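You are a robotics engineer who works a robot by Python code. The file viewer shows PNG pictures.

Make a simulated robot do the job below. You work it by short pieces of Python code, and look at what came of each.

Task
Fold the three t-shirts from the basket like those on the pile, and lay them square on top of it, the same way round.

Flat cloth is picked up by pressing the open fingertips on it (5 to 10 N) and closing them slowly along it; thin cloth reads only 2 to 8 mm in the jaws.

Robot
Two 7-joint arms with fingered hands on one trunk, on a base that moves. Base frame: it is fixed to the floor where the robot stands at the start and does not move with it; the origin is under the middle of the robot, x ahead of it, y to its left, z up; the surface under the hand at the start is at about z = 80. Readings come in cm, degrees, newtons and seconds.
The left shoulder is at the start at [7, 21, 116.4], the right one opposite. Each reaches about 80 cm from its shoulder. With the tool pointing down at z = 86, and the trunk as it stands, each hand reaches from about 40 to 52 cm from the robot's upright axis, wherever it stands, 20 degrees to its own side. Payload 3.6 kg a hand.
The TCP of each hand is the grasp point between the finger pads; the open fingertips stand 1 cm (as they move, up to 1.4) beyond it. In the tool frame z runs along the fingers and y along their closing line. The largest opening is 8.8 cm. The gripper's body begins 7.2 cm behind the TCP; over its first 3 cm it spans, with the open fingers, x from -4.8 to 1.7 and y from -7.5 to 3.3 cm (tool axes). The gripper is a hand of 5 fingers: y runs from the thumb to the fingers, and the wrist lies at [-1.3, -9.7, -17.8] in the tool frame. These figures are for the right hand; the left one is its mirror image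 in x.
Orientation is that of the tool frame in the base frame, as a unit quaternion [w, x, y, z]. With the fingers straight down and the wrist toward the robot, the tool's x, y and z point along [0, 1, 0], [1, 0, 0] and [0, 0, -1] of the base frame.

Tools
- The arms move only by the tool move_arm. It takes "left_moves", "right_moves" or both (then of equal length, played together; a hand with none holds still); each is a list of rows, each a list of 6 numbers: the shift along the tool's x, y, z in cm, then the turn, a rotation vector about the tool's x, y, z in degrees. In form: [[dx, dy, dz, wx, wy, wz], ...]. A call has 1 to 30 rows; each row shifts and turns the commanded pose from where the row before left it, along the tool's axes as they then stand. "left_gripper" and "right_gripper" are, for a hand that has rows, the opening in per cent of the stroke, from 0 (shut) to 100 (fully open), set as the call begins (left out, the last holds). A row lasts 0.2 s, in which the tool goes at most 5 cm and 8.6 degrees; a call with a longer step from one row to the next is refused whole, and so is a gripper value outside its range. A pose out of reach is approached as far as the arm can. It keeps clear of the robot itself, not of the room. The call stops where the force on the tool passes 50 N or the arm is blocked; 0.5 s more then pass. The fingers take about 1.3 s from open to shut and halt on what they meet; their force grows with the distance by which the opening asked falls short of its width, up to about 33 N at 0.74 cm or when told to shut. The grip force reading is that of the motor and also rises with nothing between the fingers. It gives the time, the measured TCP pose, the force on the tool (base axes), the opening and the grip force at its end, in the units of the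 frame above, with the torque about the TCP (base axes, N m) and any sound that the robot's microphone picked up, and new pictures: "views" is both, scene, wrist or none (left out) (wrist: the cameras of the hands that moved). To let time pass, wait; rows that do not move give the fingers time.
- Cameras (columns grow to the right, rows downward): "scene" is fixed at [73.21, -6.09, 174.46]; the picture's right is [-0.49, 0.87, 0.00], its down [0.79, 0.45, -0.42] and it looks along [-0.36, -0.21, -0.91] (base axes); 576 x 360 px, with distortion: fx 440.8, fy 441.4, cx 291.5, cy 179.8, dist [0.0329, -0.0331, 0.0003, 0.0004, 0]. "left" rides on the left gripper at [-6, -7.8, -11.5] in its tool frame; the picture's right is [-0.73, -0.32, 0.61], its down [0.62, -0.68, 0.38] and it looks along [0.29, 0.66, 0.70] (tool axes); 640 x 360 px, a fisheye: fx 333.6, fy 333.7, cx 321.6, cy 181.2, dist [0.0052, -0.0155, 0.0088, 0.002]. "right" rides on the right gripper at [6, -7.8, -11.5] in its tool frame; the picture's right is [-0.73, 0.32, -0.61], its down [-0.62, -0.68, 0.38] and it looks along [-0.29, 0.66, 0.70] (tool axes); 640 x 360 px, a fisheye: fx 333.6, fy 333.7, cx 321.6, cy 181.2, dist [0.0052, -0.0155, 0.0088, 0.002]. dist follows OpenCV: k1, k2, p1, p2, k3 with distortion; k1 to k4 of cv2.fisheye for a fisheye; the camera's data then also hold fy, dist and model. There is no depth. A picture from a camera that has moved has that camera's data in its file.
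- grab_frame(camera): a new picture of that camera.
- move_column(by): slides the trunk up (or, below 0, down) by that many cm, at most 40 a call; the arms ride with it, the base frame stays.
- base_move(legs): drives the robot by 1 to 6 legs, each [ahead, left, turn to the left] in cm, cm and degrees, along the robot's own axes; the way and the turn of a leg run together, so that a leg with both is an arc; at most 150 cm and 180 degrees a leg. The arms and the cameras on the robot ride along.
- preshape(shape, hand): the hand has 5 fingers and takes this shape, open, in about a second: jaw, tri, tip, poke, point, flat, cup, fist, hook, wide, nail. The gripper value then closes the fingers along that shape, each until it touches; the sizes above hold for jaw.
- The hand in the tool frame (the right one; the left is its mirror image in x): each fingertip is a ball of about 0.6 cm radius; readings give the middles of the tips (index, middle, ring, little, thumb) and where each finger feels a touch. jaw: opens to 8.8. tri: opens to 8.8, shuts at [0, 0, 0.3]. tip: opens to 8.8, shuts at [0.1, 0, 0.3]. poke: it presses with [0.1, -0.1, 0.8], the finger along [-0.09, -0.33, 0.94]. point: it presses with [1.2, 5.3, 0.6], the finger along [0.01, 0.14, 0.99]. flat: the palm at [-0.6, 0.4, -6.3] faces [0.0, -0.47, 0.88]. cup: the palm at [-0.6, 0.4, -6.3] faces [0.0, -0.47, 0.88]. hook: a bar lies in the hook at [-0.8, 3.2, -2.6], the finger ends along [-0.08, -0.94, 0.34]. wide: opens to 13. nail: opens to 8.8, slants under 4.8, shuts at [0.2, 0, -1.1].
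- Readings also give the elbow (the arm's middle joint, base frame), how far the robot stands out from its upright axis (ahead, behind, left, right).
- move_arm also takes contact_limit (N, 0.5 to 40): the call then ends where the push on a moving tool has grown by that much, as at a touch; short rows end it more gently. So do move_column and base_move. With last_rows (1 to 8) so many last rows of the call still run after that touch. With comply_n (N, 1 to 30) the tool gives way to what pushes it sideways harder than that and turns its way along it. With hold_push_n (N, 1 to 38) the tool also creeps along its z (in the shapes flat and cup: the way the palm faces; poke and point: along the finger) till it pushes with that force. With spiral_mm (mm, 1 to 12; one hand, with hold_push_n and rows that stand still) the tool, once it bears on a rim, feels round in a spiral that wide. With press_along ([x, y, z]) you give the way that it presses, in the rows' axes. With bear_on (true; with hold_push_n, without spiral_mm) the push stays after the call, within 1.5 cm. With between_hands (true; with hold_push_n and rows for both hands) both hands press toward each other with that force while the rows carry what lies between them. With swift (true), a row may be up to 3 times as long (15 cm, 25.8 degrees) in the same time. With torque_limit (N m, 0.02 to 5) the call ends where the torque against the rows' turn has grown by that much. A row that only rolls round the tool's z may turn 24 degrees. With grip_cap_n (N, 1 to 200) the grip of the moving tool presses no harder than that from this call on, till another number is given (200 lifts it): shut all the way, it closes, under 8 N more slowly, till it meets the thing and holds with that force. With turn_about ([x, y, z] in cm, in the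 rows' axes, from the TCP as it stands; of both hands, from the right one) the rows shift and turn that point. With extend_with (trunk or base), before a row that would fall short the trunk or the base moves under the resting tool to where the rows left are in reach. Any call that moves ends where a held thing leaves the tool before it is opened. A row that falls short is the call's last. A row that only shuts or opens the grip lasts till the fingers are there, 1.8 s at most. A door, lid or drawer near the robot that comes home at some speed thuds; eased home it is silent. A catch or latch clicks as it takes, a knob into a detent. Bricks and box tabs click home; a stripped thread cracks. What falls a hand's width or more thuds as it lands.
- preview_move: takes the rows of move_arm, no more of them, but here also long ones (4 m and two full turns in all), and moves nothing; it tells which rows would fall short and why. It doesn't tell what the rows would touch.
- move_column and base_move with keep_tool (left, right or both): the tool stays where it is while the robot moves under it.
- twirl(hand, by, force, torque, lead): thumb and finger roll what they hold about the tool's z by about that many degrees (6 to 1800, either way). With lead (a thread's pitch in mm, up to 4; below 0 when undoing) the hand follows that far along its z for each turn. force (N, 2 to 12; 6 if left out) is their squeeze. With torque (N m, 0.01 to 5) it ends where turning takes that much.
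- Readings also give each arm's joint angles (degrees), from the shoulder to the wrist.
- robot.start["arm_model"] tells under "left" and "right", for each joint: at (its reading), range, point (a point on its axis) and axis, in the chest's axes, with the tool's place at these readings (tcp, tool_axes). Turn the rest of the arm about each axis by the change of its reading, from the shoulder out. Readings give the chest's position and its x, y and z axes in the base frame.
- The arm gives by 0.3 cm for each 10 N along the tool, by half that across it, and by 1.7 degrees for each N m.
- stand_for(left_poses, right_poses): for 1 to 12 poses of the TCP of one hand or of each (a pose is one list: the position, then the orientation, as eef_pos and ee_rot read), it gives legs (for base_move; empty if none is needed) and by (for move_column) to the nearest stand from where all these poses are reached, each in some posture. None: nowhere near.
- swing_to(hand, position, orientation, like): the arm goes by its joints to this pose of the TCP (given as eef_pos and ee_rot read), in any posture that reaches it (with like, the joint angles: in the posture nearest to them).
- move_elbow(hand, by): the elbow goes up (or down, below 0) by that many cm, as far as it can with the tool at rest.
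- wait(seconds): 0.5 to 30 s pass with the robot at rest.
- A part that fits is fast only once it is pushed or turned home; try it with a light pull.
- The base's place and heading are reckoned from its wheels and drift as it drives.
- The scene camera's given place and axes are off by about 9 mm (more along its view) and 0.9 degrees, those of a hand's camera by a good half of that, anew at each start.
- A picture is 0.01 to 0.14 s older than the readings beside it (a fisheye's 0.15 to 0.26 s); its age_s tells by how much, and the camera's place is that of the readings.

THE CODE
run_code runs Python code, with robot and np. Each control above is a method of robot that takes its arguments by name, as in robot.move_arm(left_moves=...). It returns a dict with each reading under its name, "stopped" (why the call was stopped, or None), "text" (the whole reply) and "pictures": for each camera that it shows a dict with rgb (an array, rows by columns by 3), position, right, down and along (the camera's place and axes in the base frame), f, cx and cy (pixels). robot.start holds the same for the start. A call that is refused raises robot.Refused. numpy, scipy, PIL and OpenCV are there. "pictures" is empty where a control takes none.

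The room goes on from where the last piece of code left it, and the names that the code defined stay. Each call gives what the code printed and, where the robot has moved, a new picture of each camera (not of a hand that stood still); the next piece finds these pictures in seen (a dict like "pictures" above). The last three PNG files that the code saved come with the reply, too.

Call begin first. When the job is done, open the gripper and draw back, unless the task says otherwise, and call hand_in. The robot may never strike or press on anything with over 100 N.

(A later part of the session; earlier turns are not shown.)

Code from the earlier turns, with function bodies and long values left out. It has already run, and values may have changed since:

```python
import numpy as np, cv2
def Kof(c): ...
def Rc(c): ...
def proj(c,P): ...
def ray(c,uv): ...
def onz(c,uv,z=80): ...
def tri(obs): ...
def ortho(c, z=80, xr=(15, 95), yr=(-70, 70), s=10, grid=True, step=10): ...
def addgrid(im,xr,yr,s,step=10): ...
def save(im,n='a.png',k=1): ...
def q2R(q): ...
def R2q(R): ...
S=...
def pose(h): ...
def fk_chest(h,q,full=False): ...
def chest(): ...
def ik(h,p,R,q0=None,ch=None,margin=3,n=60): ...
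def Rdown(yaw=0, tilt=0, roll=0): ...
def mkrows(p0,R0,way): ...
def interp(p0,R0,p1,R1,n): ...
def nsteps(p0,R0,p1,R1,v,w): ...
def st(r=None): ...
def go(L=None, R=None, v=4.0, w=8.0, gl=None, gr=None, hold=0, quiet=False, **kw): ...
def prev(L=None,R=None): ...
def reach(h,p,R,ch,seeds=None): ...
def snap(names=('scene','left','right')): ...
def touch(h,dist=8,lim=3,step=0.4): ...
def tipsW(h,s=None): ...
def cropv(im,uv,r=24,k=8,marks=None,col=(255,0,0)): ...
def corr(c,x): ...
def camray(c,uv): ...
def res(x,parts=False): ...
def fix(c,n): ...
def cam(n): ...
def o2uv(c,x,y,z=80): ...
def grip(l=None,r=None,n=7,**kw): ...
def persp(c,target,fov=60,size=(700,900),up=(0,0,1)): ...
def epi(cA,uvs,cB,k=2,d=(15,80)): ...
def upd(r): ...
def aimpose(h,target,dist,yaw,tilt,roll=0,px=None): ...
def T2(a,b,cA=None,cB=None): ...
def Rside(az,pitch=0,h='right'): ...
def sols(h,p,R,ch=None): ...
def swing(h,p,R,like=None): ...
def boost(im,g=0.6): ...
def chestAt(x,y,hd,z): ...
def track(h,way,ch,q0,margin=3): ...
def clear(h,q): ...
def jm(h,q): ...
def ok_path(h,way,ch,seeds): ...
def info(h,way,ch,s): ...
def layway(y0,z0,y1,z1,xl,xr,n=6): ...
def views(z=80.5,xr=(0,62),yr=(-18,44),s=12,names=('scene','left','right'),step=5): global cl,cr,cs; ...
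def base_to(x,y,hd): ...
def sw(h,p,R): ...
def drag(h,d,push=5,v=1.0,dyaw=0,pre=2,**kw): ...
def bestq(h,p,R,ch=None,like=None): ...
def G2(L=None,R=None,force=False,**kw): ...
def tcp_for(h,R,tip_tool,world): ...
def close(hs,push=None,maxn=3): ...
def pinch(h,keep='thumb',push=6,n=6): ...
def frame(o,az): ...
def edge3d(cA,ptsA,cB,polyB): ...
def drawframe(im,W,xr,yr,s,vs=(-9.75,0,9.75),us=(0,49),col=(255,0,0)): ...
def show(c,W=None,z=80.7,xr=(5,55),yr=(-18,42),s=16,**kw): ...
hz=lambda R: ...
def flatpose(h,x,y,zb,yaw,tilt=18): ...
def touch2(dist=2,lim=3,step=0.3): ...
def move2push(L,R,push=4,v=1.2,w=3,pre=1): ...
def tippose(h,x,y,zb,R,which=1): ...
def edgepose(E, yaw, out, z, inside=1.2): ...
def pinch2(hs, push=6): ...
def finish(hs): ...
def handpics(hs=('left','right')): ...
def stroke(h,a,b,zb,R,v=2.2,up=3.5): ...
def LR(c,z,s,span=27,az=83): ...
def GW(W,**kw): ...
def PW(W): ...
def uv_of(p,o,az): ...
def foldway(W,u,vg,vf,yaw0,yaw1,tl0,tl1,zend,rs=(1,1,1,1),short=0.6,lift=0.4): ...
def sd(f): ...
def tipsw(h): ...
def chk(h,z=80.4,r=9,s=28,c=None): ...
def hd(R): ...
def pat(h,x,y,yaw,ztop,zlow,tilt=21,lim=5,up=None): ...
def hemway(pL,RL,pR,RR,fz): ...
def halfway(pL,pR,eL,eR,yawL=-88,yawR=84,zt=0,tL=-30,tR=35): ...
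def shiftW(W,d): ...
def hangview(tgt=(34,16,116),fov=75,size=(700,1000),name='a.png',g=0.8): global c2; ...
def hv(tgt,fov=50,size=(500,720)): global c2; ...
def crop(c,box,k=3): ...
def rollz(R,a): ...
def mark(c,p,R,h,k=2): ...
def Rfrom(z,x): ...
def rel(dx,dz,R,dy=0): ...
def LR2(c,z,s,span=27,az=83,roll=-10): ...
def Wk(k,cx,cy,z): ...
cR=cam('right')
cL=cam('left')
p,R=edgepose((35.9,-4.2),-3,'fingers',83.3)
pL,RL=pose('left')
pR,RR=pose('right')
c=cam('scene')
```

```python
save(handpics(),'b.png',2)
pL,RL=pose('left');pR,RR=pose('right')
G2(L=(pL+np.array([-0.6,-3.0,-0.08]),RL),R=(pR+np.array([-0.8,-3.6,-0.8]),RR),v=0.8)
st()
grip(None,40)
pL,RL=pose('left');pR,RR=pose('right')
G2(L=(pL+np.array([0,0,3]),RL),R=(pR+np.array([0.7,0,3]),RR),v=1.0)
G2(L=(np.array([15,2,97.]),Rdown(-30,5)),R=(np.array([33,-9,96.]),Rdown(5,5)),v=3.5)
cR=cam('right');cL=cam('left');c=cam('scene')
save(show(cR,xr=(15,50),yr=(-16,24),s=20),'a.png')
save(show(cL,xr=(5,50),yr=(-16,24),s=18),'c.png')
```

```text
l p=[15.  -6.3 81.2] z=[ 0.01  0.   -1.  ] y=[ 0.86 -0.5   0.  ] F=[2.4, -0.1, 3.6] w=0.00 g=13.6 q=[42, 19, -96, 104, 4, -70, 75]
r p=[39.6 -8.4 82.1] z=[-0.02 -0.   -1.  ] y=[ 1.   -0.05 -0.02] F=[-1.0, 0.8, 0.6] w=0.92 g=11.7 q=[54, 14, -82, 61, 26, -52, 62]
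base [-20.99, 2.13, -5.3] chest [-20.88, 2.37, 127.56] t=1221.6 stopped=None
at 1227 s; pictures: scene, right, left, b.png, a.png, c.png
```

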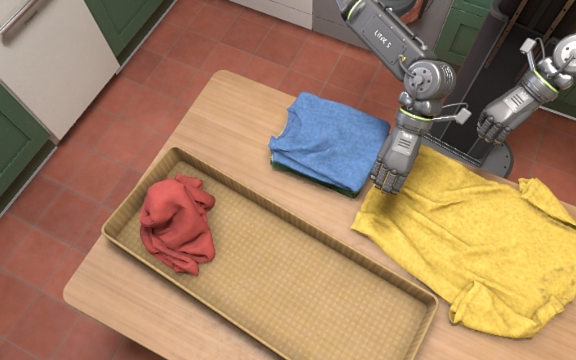

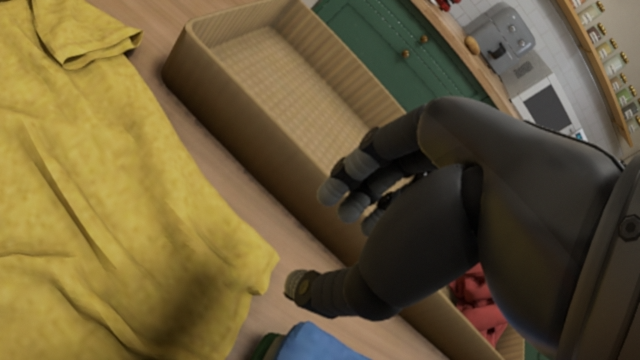

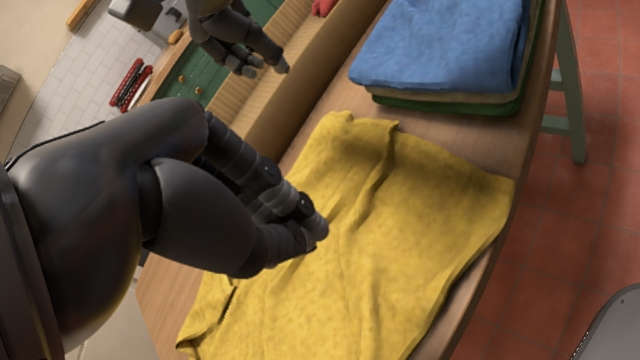

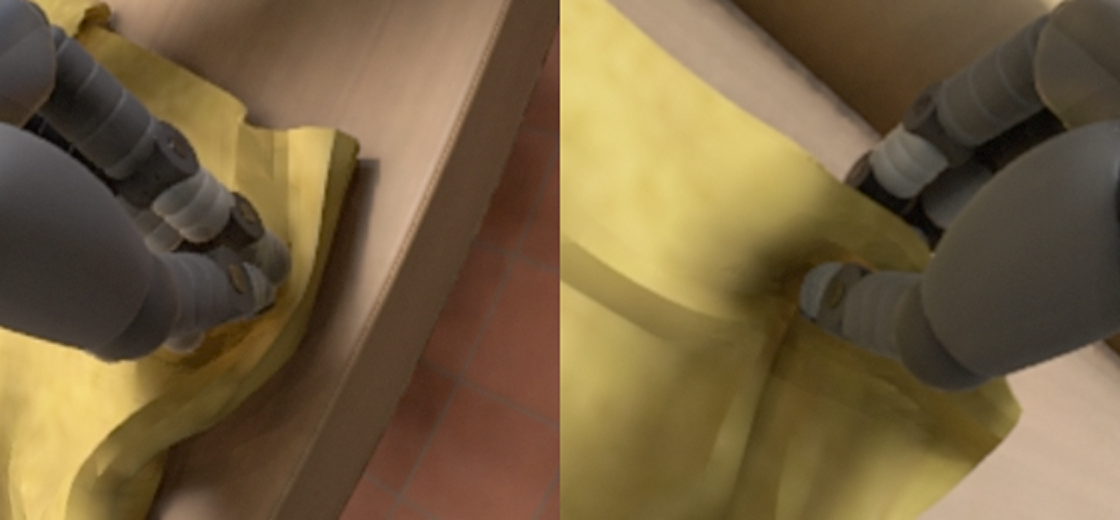

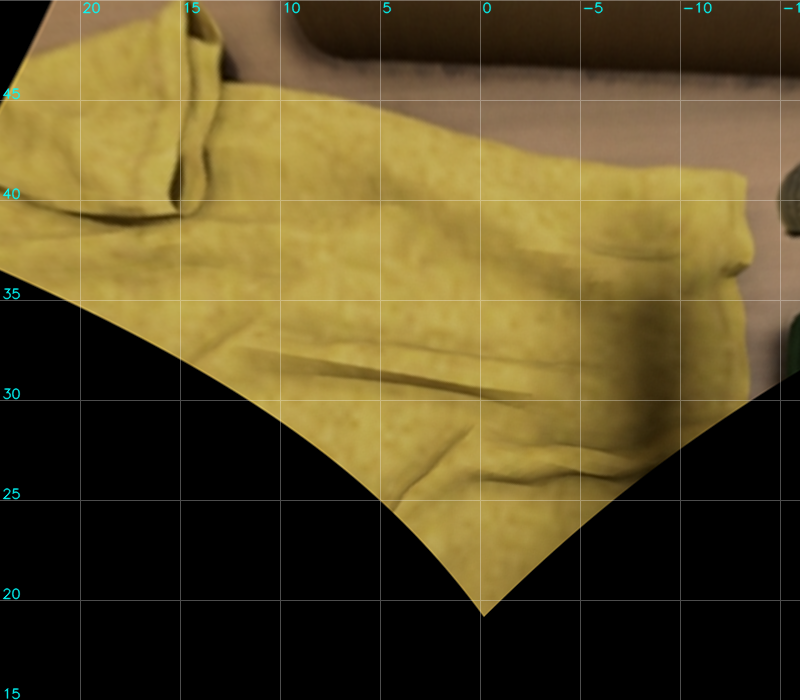

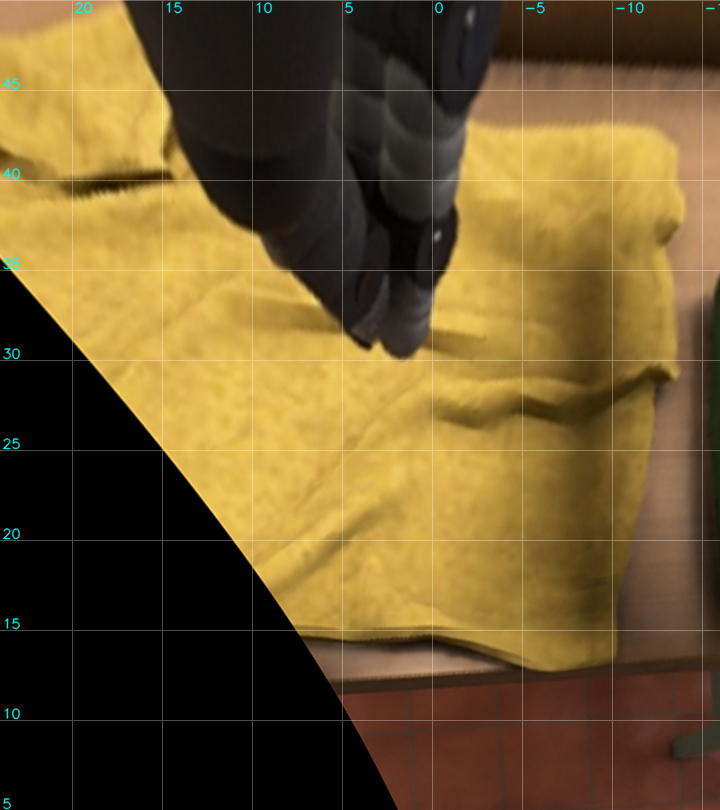

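```python
G2(L=(np.array([17,16,100.]),Rdown(-25,5)),R=(np.array([40,-19,95.]),Rdown(65,20)),v=4)
G2(R=(np.array([41,-19.5,91.]),Rdown(70,25)),v=3)
cR=cam('right');cL=cam('left');c=cam('scene')
save(boost(persp(cR,(35,-9,80.5),fov=65,size=(1000,750))['rgb'],0.8),'a.png')
save(show(c),'b.png')
save(show(cL),'c.png')
```

```text
Traceback (most recent call last):
  File "code263", line 1, in <module>
    G2(L=(np.array([17,16,100.]),Rdown(-25,5)),R=(np.array([40,-19,95.]),Rdown(65,20)),v=4)
    ~~^^^^^^^^^^^^^^^^^^^^^^^^^^^^^^^^^^^^^^^^^^^^^^^^^^^^^^^^^^^^^^^^^^^^^^^^^^^^^^^^^^^^^
  File "code50", line 25, in G2
    if not tx.startswith('every') and not force: raise RuntimeError('\n'.join(l for l in tx.split('\n') if 'fingertips' not in l))
                                                 ^^^^^^^^^^^^^^^^^^^^^^^^^^^^^^^^^^^^^^^^^^^^^^^^^^^^^^^^^^^^^^^^^^^^^^^^^^^^^^^^^
RuntimeError: left hand would fall short: row 1 (row 1: joint 4 at its end (1 is at the shoulder); short by 8.2 cm and 3.0 degrees; the last pose is in reach with the trunk moved by 5.0 cm; with extend_with the robot looks for a place from which the rows are in reach)
at 1227 s; pictures: scene
```

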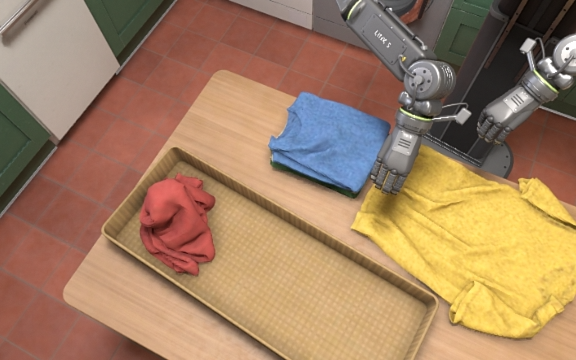

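```python
G2(L=(np.array([19,30,98.]),Rdown(-35,0)),R=(np.array([40,-19,95.]),Rdown(65,20)),v=4)
G2(R=(np.array([41,-19.5,91.5]),Rdown(70,25)),v=3)
cR=cam('right');cL=cam('left');c=cam('scene')
save(boost(persp(cR,(35,-9,80.5),fov=65,size=(1000,750))['rgb'],0.8),'a.png')
save(show(c),'b.png')
save(show(cL),'c.png')
```

```text
at 1231 s; pictures: scene, right, left, a.png, b.png, c.png
```

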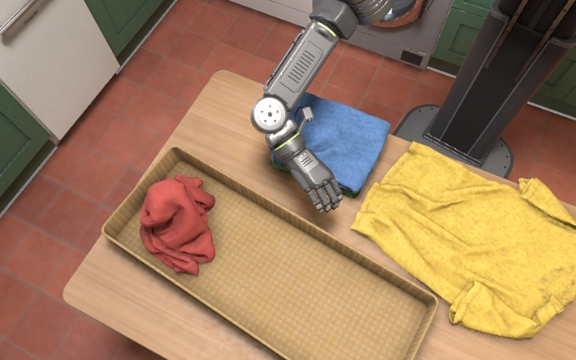

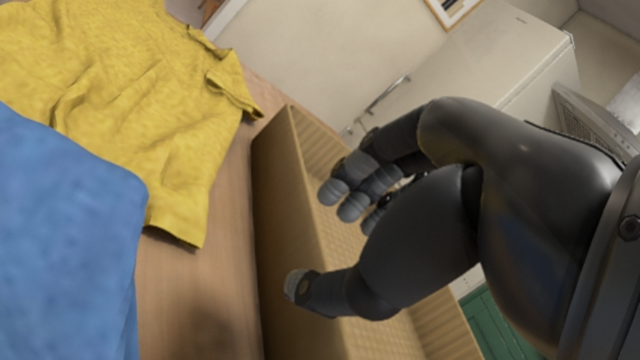

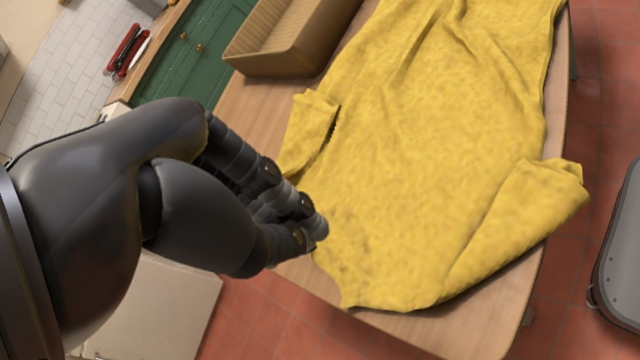

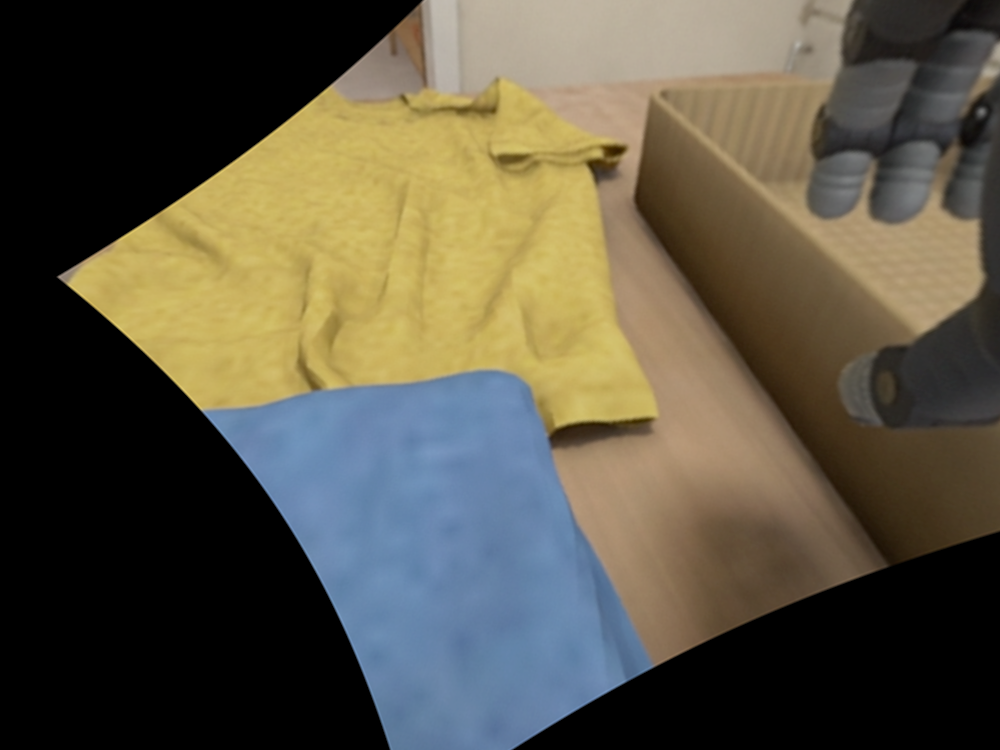

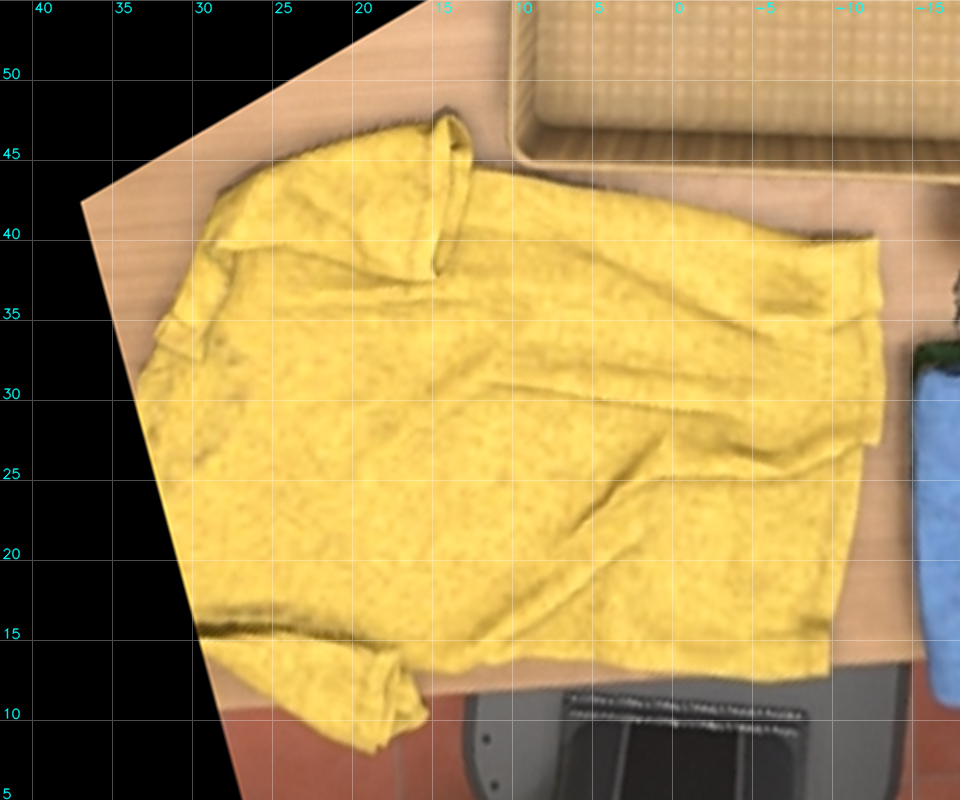

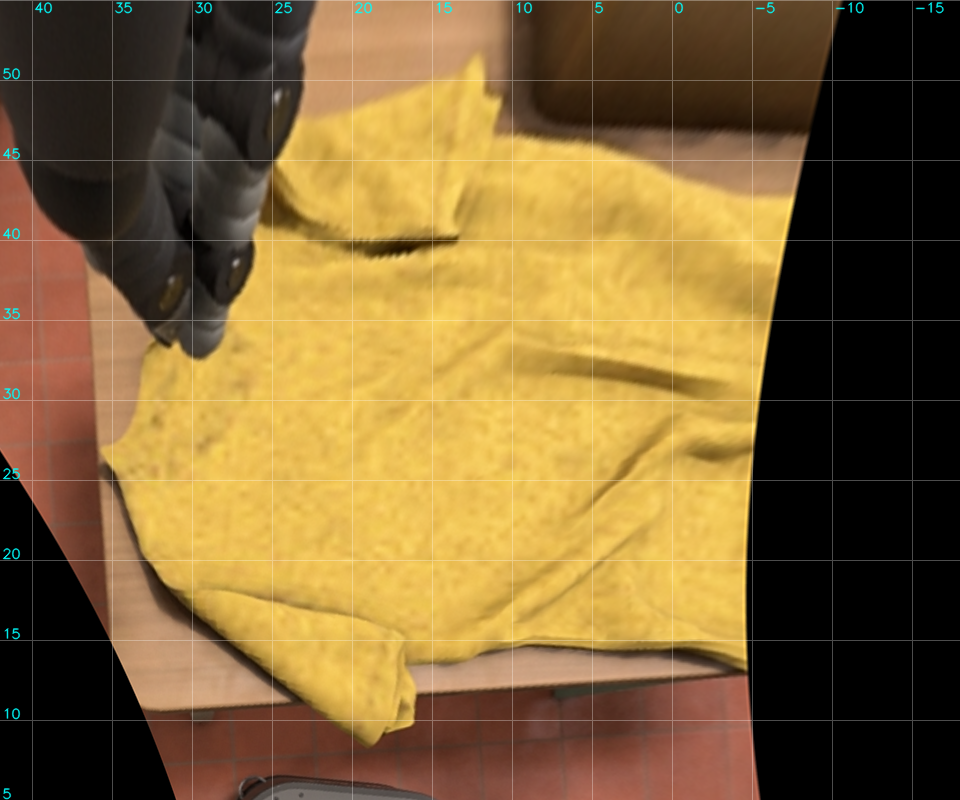

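```python
G2(R=(np.array([38,-12,96.]),Rdown(20,10)),v=4,gr=0)
G2(L=(np.array([17,-2,92.]),Rdown(-30,0)),R=(np.array([31.5,-7.5,90.]),Rdown(0,5)),v=4)
G2(L=(np.array([16.8,-5.5,82.6]),Rdown(-30,0)),R=(np.array([31.5,-7.5,82.6]),Rdown(0,5)),v=3)
touch2(dist=2.5)
pL,RL=pose('left')
G2(L=(pL+np.array([0,0,-0.3]),RL),v=0.5,hold=2)
st()
drag('right',np.array([5.5,-0.6,0]),push=2.5,v=0.7)
st()
save(handpics(),'b.png',2)
pL,RL=pose('left');pR,RR=pose('right')
G2(L=(pL+np.array([0,0,3]),RL),R=(pR+np.array([0,0,3]),RR),v=1.5)
G2(L=(np.array([16,4,96.]),Rdown(-30,0)),R=(np.array([33,-12,96.]),Rdown(10,5)),v=3.5)
cR=cam('right');cL=cam('left')
save(show(cR,xr=(15,50),yr=(-16,24),s=20),'a.png')
save(show(cL,xr=(5,50),yr=(-16,24),s=18),'c.png')
```

```text
l p=[16.9 -5.5 81.1] z=[ 0. -0. -1.] y=[ 0.86 -0.5   0.  ] F=[2.3, 0.0, 5.3] w=0.00 g=14.0 q=[52, 19, -106, 103, 9, -65, 84]
r p=[31.6 -7.6 81.3] z=[ 0.08 -0.   -1.  ] y=[ 1.   -0.    0.08] F=[-0.1, -0.7, 1.1] w=0.00 g=12.3 q=[51, 25, -92, 85, 10, -58, 83]
base [-20.98, 2.13, -5.3] chest [-20.89, 2.16, 127.64] t=1241.6 stopped=None
l p=[16.8 -5.5 81.1] z=[ 0. -0. -1.] y=[ 0.86 -0.5   0.  ] F=[1.7, 0.0, 5.4] w=0.00 g=14.1 q=[52, 19, -106, 103, 9, -65, 84]
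r p=[37.1 -8.2 81.1] z=[ 0.08 -0.   -1.  ] y=[ 1.   -0.    0.08] F=[-0.7, 0.2, 1.2] w=0.00 g=11.4 q=[54, 19, -90, 71, 16, -50, 76]
base [-20.99, 2.13, -5.3] chest [-20.89, 2.17, 127.63] t=1244.3 stopped=None
at 1249 s; pictures: scene, right, left, b.png, a.png, c.png
```

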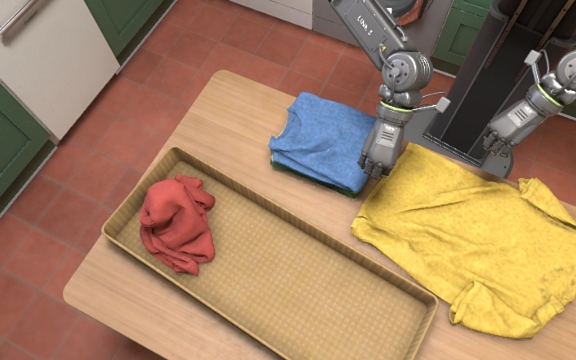

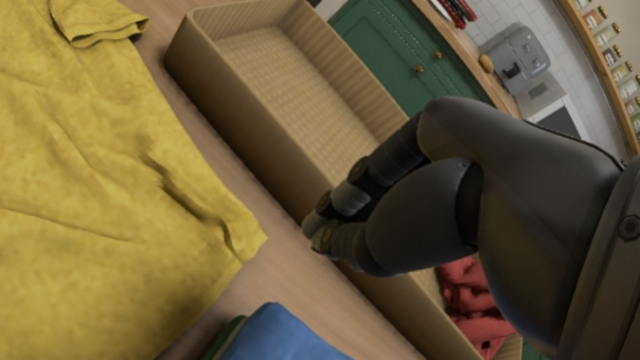

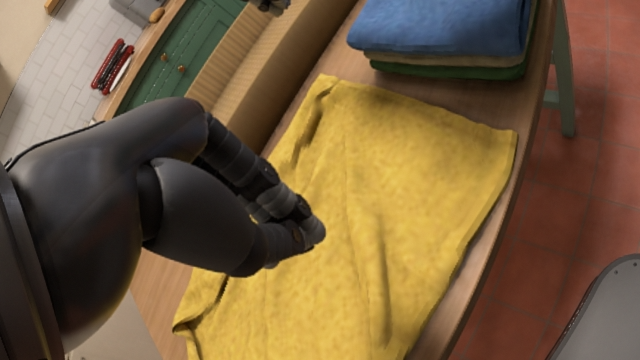

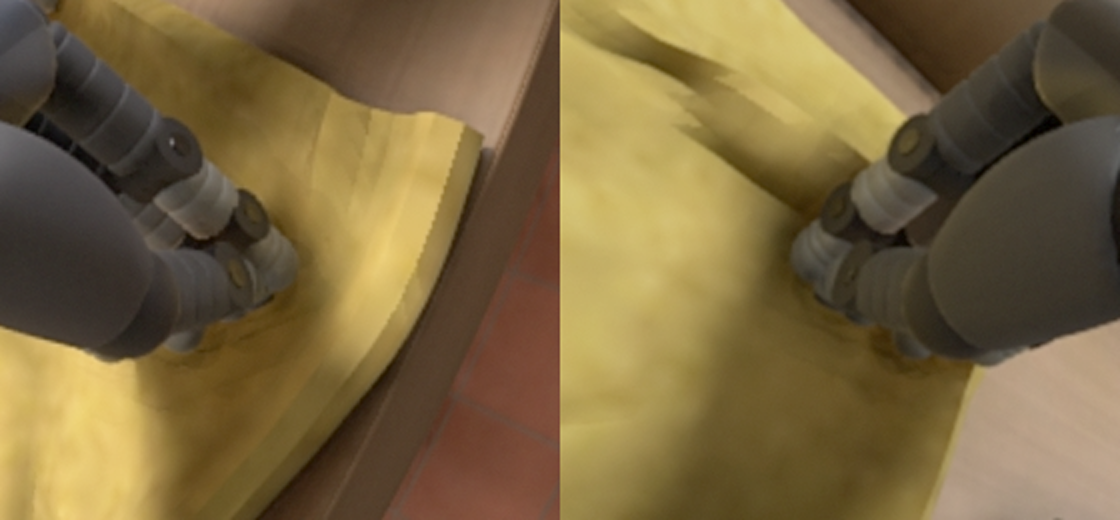

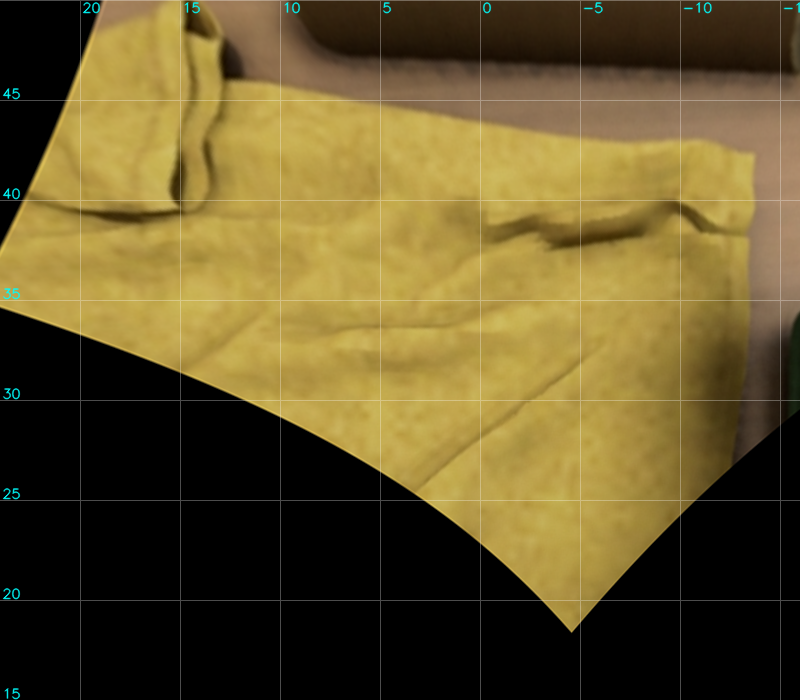

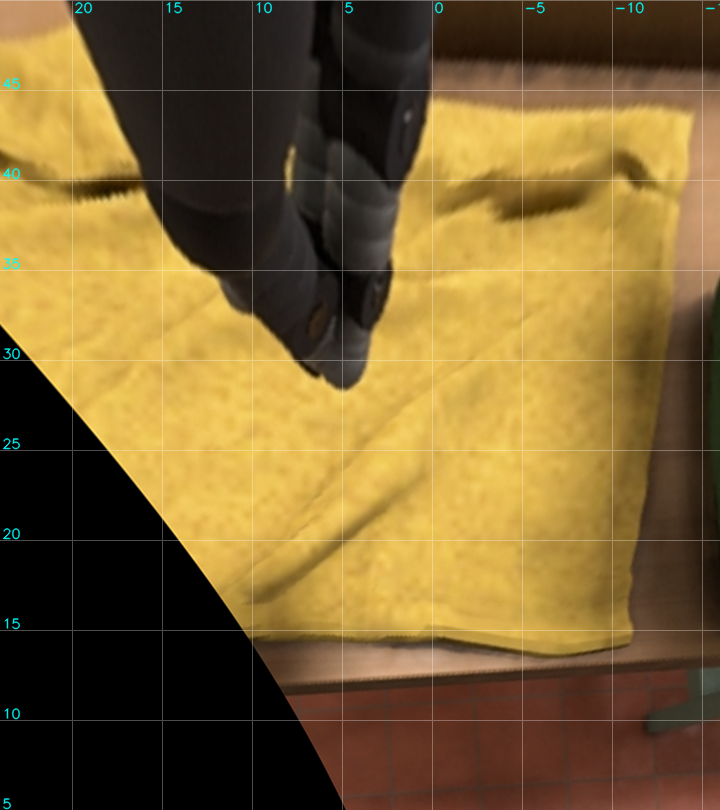

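```python
G2(L=(np.array([20,-2,90.]),Rdown(-30,0)),R=(np.array([36.3,-6.5,90.]),Rdown(0,20)),v=4)
G2(L=(np.array([20,-5.5,82.6]),Rdown(-30,0)),R=(np.array([36.3,-6.5,82.6]),Rdown(0,20)),v=3)
touch2(dist=2.5)
pL,RL=pose('left')
G2(L=(pL+np.array([0,0,-0.3]),RL),v=0.5,hold=2)
pR,RR=pose('right')
G2(R=(pR+np.array([0,0,0.1]),RR),v=0.5)
G2(R=(pR+np.array([6.2,-0.6,0.1]),RR),v=0.7,contact_limit=6)
st()
pL,RL=pose('left');pR,RR=pose('right')
G2(L=(pL+np.array([0,0,3]),RL),R=(pR+np.array([-0.5,0,3]),RR),v=1.5)
G2(L=(np.array([16,4,96.]),Rdown(-30,0)),R=(np.array([33,-12,96.]),Rdown(10,5)),v=3.5)
cR=cam('right');cL=cam('left')
save(show(cR,xr=(15,50),yr=(-16,24),s=20),'a.png')
save(show(cL,xr=(5,50),yr=(-16,24),s=18),'c.png')
```

```text
STOP stopped in row 9 (right hand): the force on the tool changed by as much as was asked; the commanded pose now lies on the row's line, as far along as the tool got
right off by 1.0 cm 0.2 deg [41.6 -7.4 81.4]
l p=[20.  -5.6 81.2] z=[-0.01 -0.   -1.  ] y=[ 0.87 -0.5  -0.  ] F=[1.0, 0.1, 2.5] w=0.00 g=14.5 q=[54, 19, -104, 98, 12, -61, 80]
r p=[41.6 -7.4 81.4] z=[ 0.34  0.   -0.94] y=[0.94 0.   0.34] F=[-2.2, 1.6, 3.6] w=0.00 g=11.7 q=[50, 14, -87, 61, -9, -43, 90]
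base [-20.98, 2.13, -5.3] chest [-20.92, 2.25, 127.59] t=1261.4 stopped=stopped in row 9 (right hand): the force on the tool changed by as much as was asked; the commanded pose now lies on the row's line, as far along as the tool got
at 1265 s; pictures: scene, a.png, c.png
```

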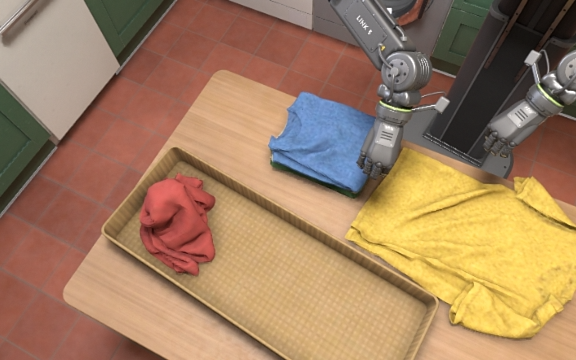

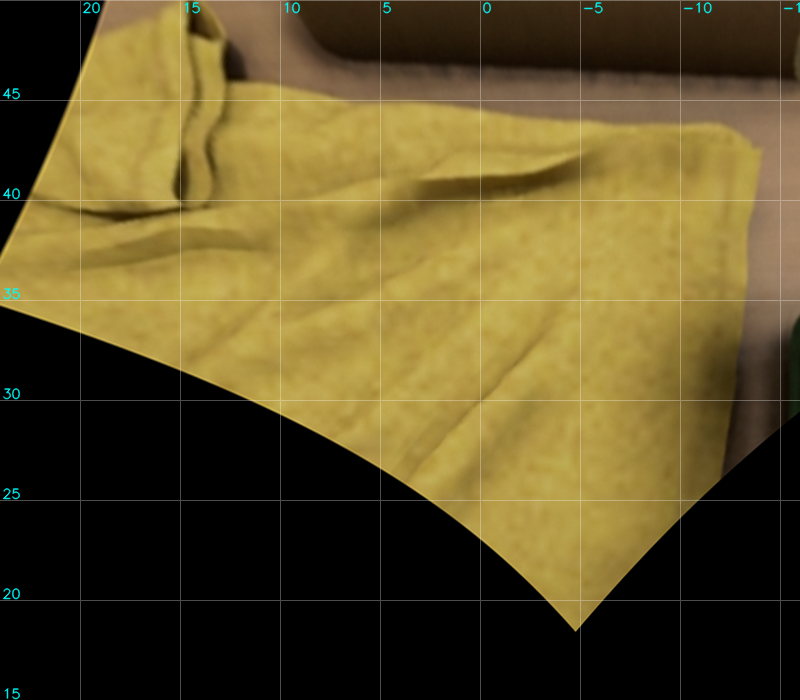

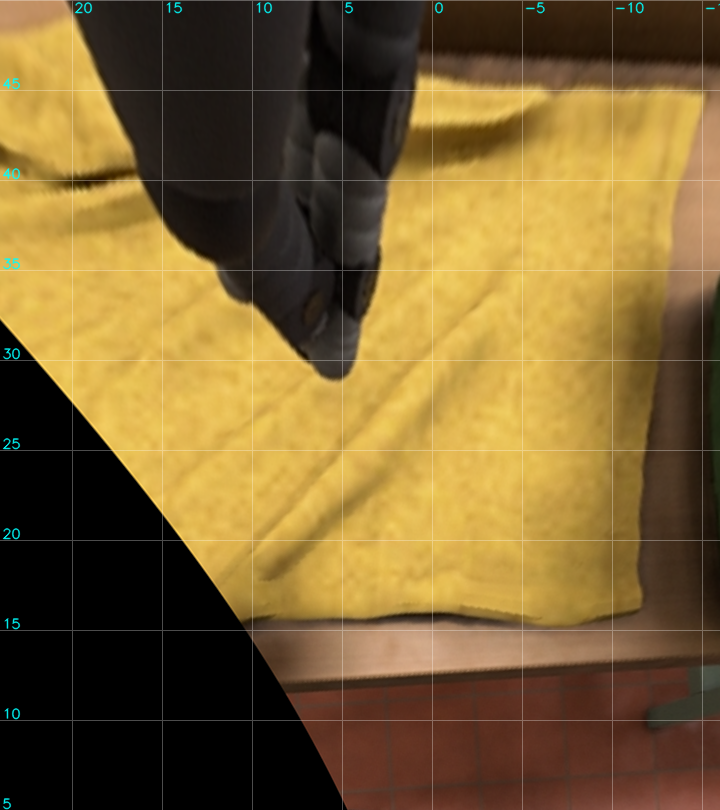

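```python
G2(L=(np.array([20,26,99.]),Rdown(-28,0)),R=(np.array([31,-18,98.]),Rdown(10,5)),v=4,gl=45,gr=45)
base_to(-17,14,-3)
G2(L=(np.array([27,37,99.]),Rdown(-22,0)),R=(np.array([36,2,98.]),Rdown(45,0)),v=4)
cR=cam('right');cL=cam('left')
save(show(cL,xr=(5,58),yr=(0,42),s=20),'a.png')
save(show(cR,xr=(5,58),yr=(0,42),s=20),'b.png')
save(persp(cL,(38,27,80.5),fov=50,size=(1000,800))['rgb'],'c.png')
```

```text
at 1273 s; pictures: scene, right, left, a.png, b.png, c.png
```

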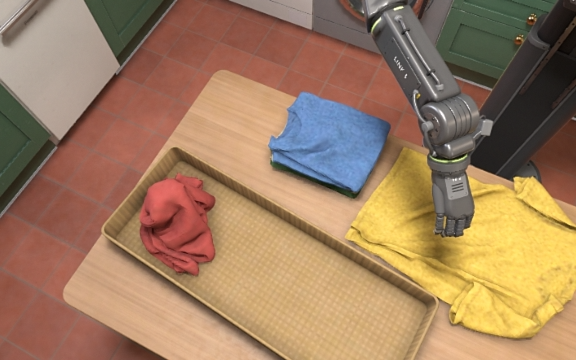

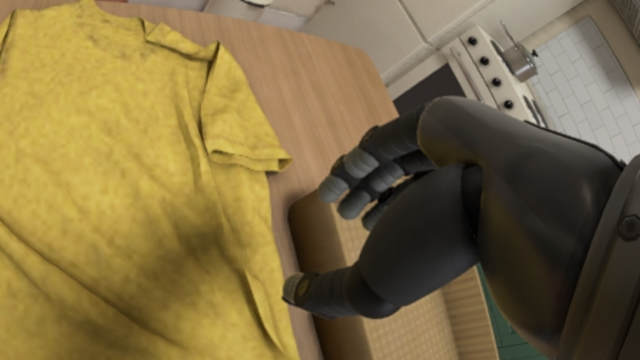

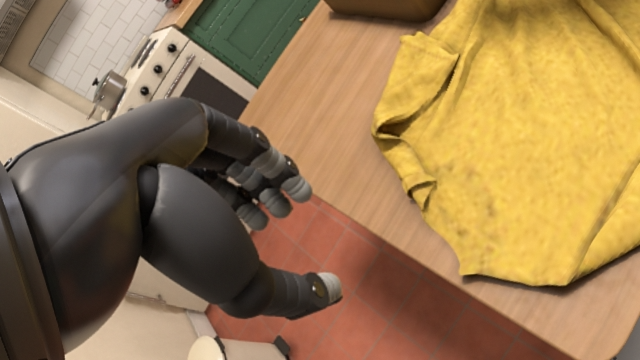

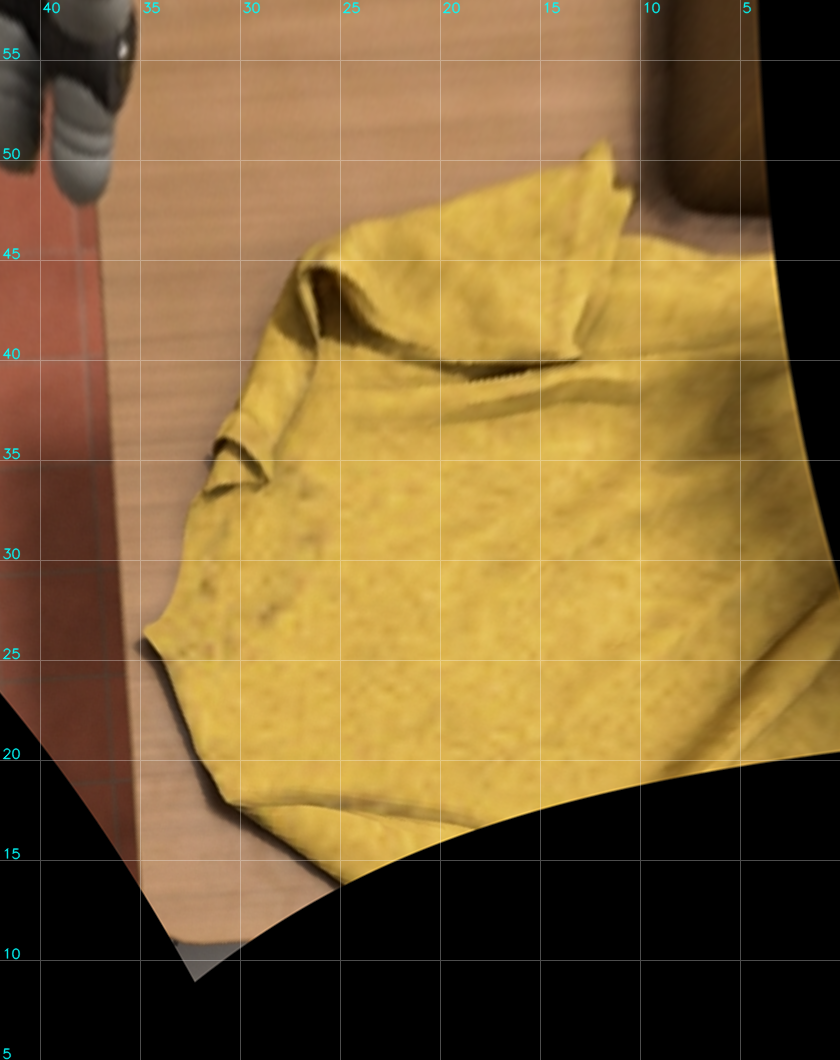

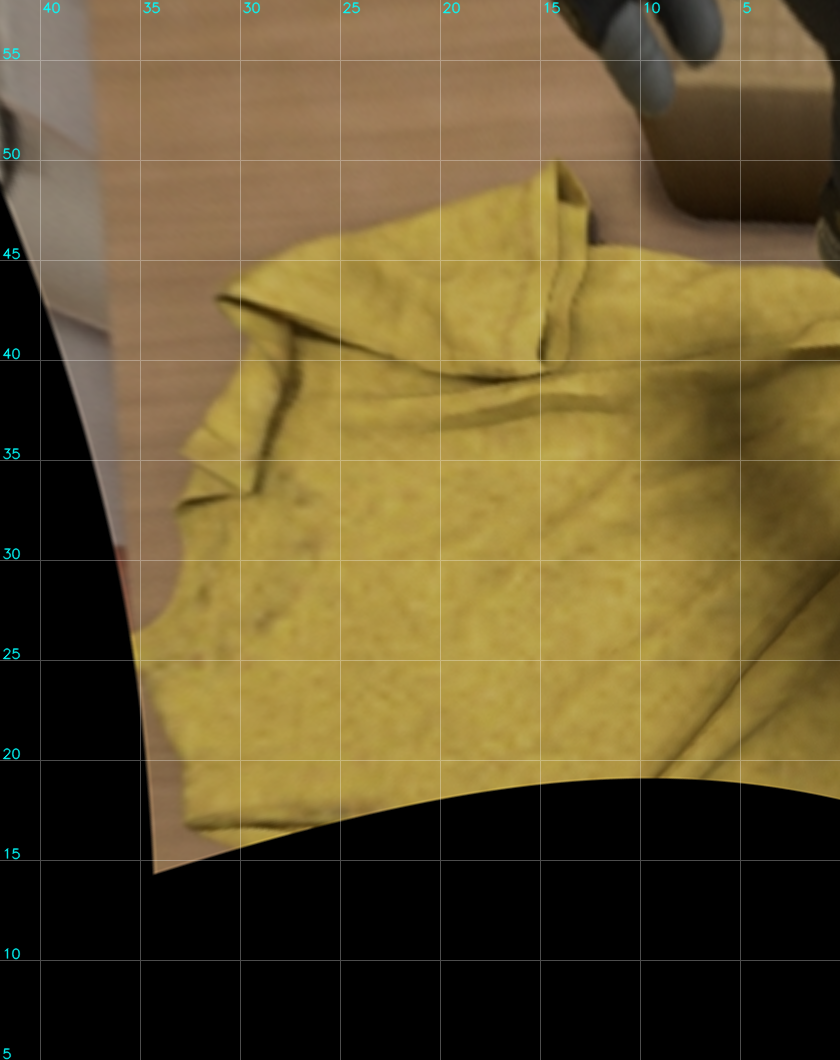

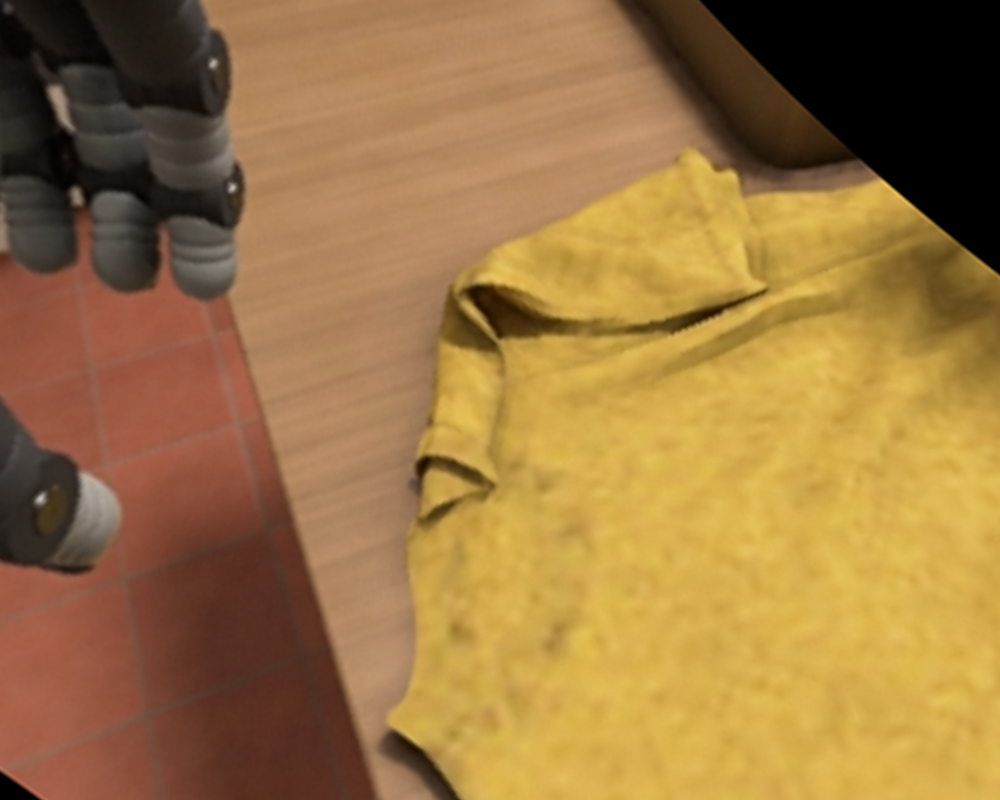

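```python
G2(R=(np.array([33,-12,99.]),Rdown(10,5)),v=4)
R=Rdown(5,35)
G2(L=(np.array([38,22,92.]),R),v=4)
G2(L=(np.array([38.8,21.5,83.6]),R),v=2.5)
print(tipsw('left'))
cL=cam('left')
save(boost(persp(cL,(41,21,82),fov=60,size=(1000,750))['rgb'],0.7),'a.png')
st()
```

```text
[[41.11983657 21.28158541 84.95863681]
 [41.12520278 22.66786348 85.10113   ]
 [40.6967567  24.01396797 85.3785046 ]
 [40.16122595 25.29949165 86.35806353]
 [36.73353849 21.39040907 82.099398  ]]
l p=[38.8 21.6 83.9] z=[ 0.57  0.05 -0.82] y=[0.82 0.08 0.57] F=[-0.7, 0.2, 0.3] w=3.94 g=0.0 q=[35, 27, -81, 87, -37, -68, 103]
r p=[ 33.  -12.   98.9] z=[ 0.09  0.01 -1.  ] y=[0.98 0.17 0.09] F=[0.5, -0.2, 0.1] w=3.73 g=0.0 q=[67, 67, -86, 118, 40, -50, 55]
base [-17.23, 13.85, -3.0] chest [-16.78, 14.09, 127.51] t=1278.9 stopped=None
at 1279 s; pictures: scene, right, left, a.png
```

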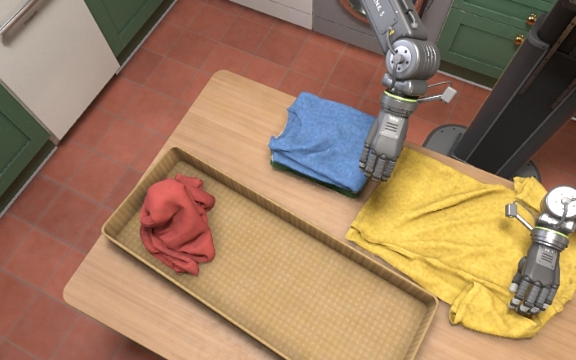

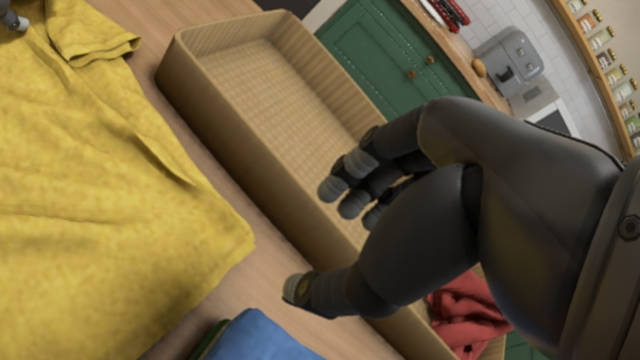

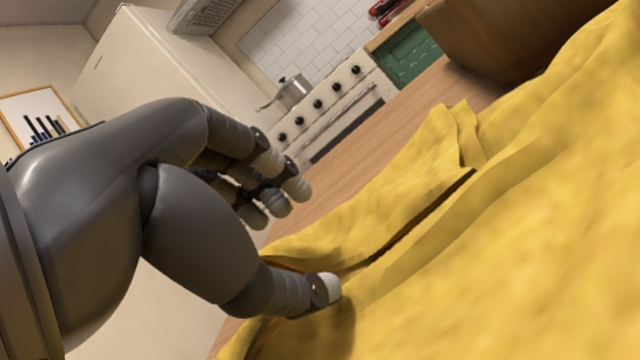

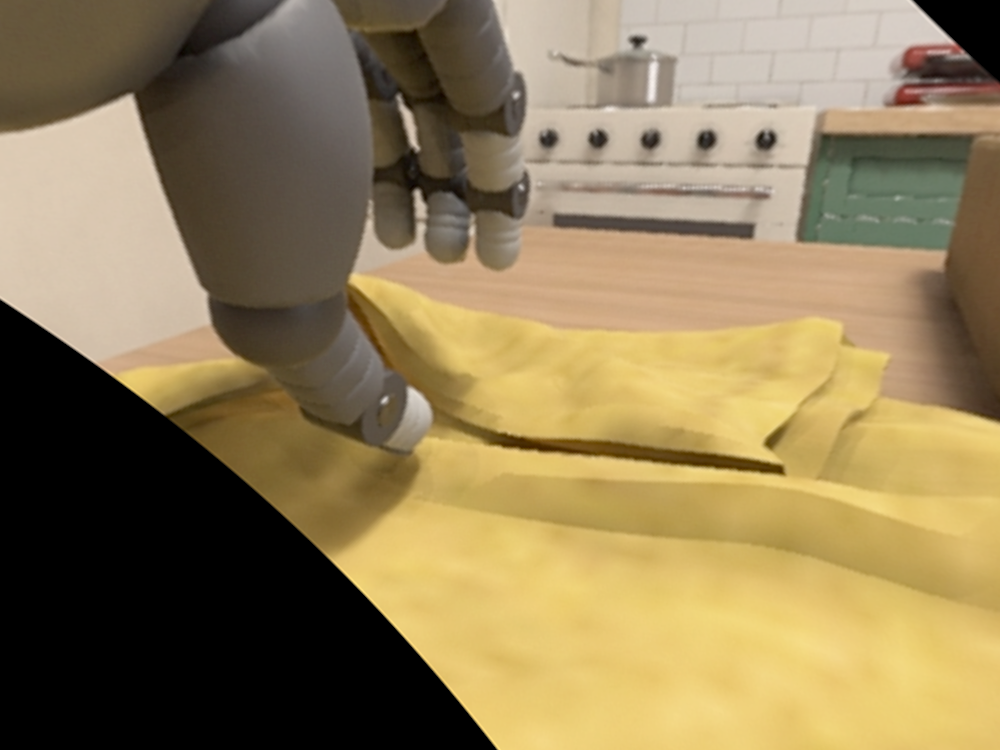

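```python
R=Rdown(5,35)
off=np.array([2.05,0.15,1.7])
G2(L=(np.array([37.5,25.3,81.9])+off,R),v=1.5)
G2(L=(np.array([40.8,25.6,81.55])+off,R),v=1.0)
cL=cam('left'); a=boost(persp(cL,(42,24,82),fov=50,size=(700,600))['rgb'],0.7)
st()
G2(L=(np.array([42.0,23.0,81.55])+off,R),v=1.0)
cL=cam('left'); b=boost(persp(cL,(42,22,82),fov=50,size=(700,600))['rgb'],0.7)
save(np.hstack([a,b]),'a.png')
st()
```

```text
l p=[42.8 25.8 83.2] z=[ 0.58  0.05 -0.82] y=[0.81 0.06 0.58] F=[-0.6, 0.6, -0.1] w=3.94 g=0.1 q=[37, 30, -80, 80, -37, -59, 107]
r p=[ 33.  -11.9  98.9] z=[ 0.09  0.01 -1.  ] y=[0.98 0.17 0.09] F=[0.2, 0.1, 0.0] w=3.70 g=0.0 q=[67, 67, -86, 118, 40, -50, 55]
base [-17.23, 13.85, -3.0] chest [-16.75, 14.1, 127.53] t=1281.3 stopped=None
l p=[44.1 23.  83.2] z=[ 0.57  0.05 -0.82] y=[0.82 0.08 0.57] F=[0.6, 0.4, 0.4] w=3.94 g=0.2 q=[38, 24, -79, 75, -35, -59, 105]
r p=[ 33.  -12.   98.9] z=[ 0.09  0.01 -1.  ] y=[0.98 0.17 0.09] F=[-0.4, -0.6, -0.1] w=3.70 g=0.0 q=[67, 67, -86, 118, 40, -50, 55]
base [-17.23, 13.85, -3.0] chest [-16.75, 14.06, 127.53] t=1282.3 stopped=None
at 1282 s; pictures: scene, left, a.png
```

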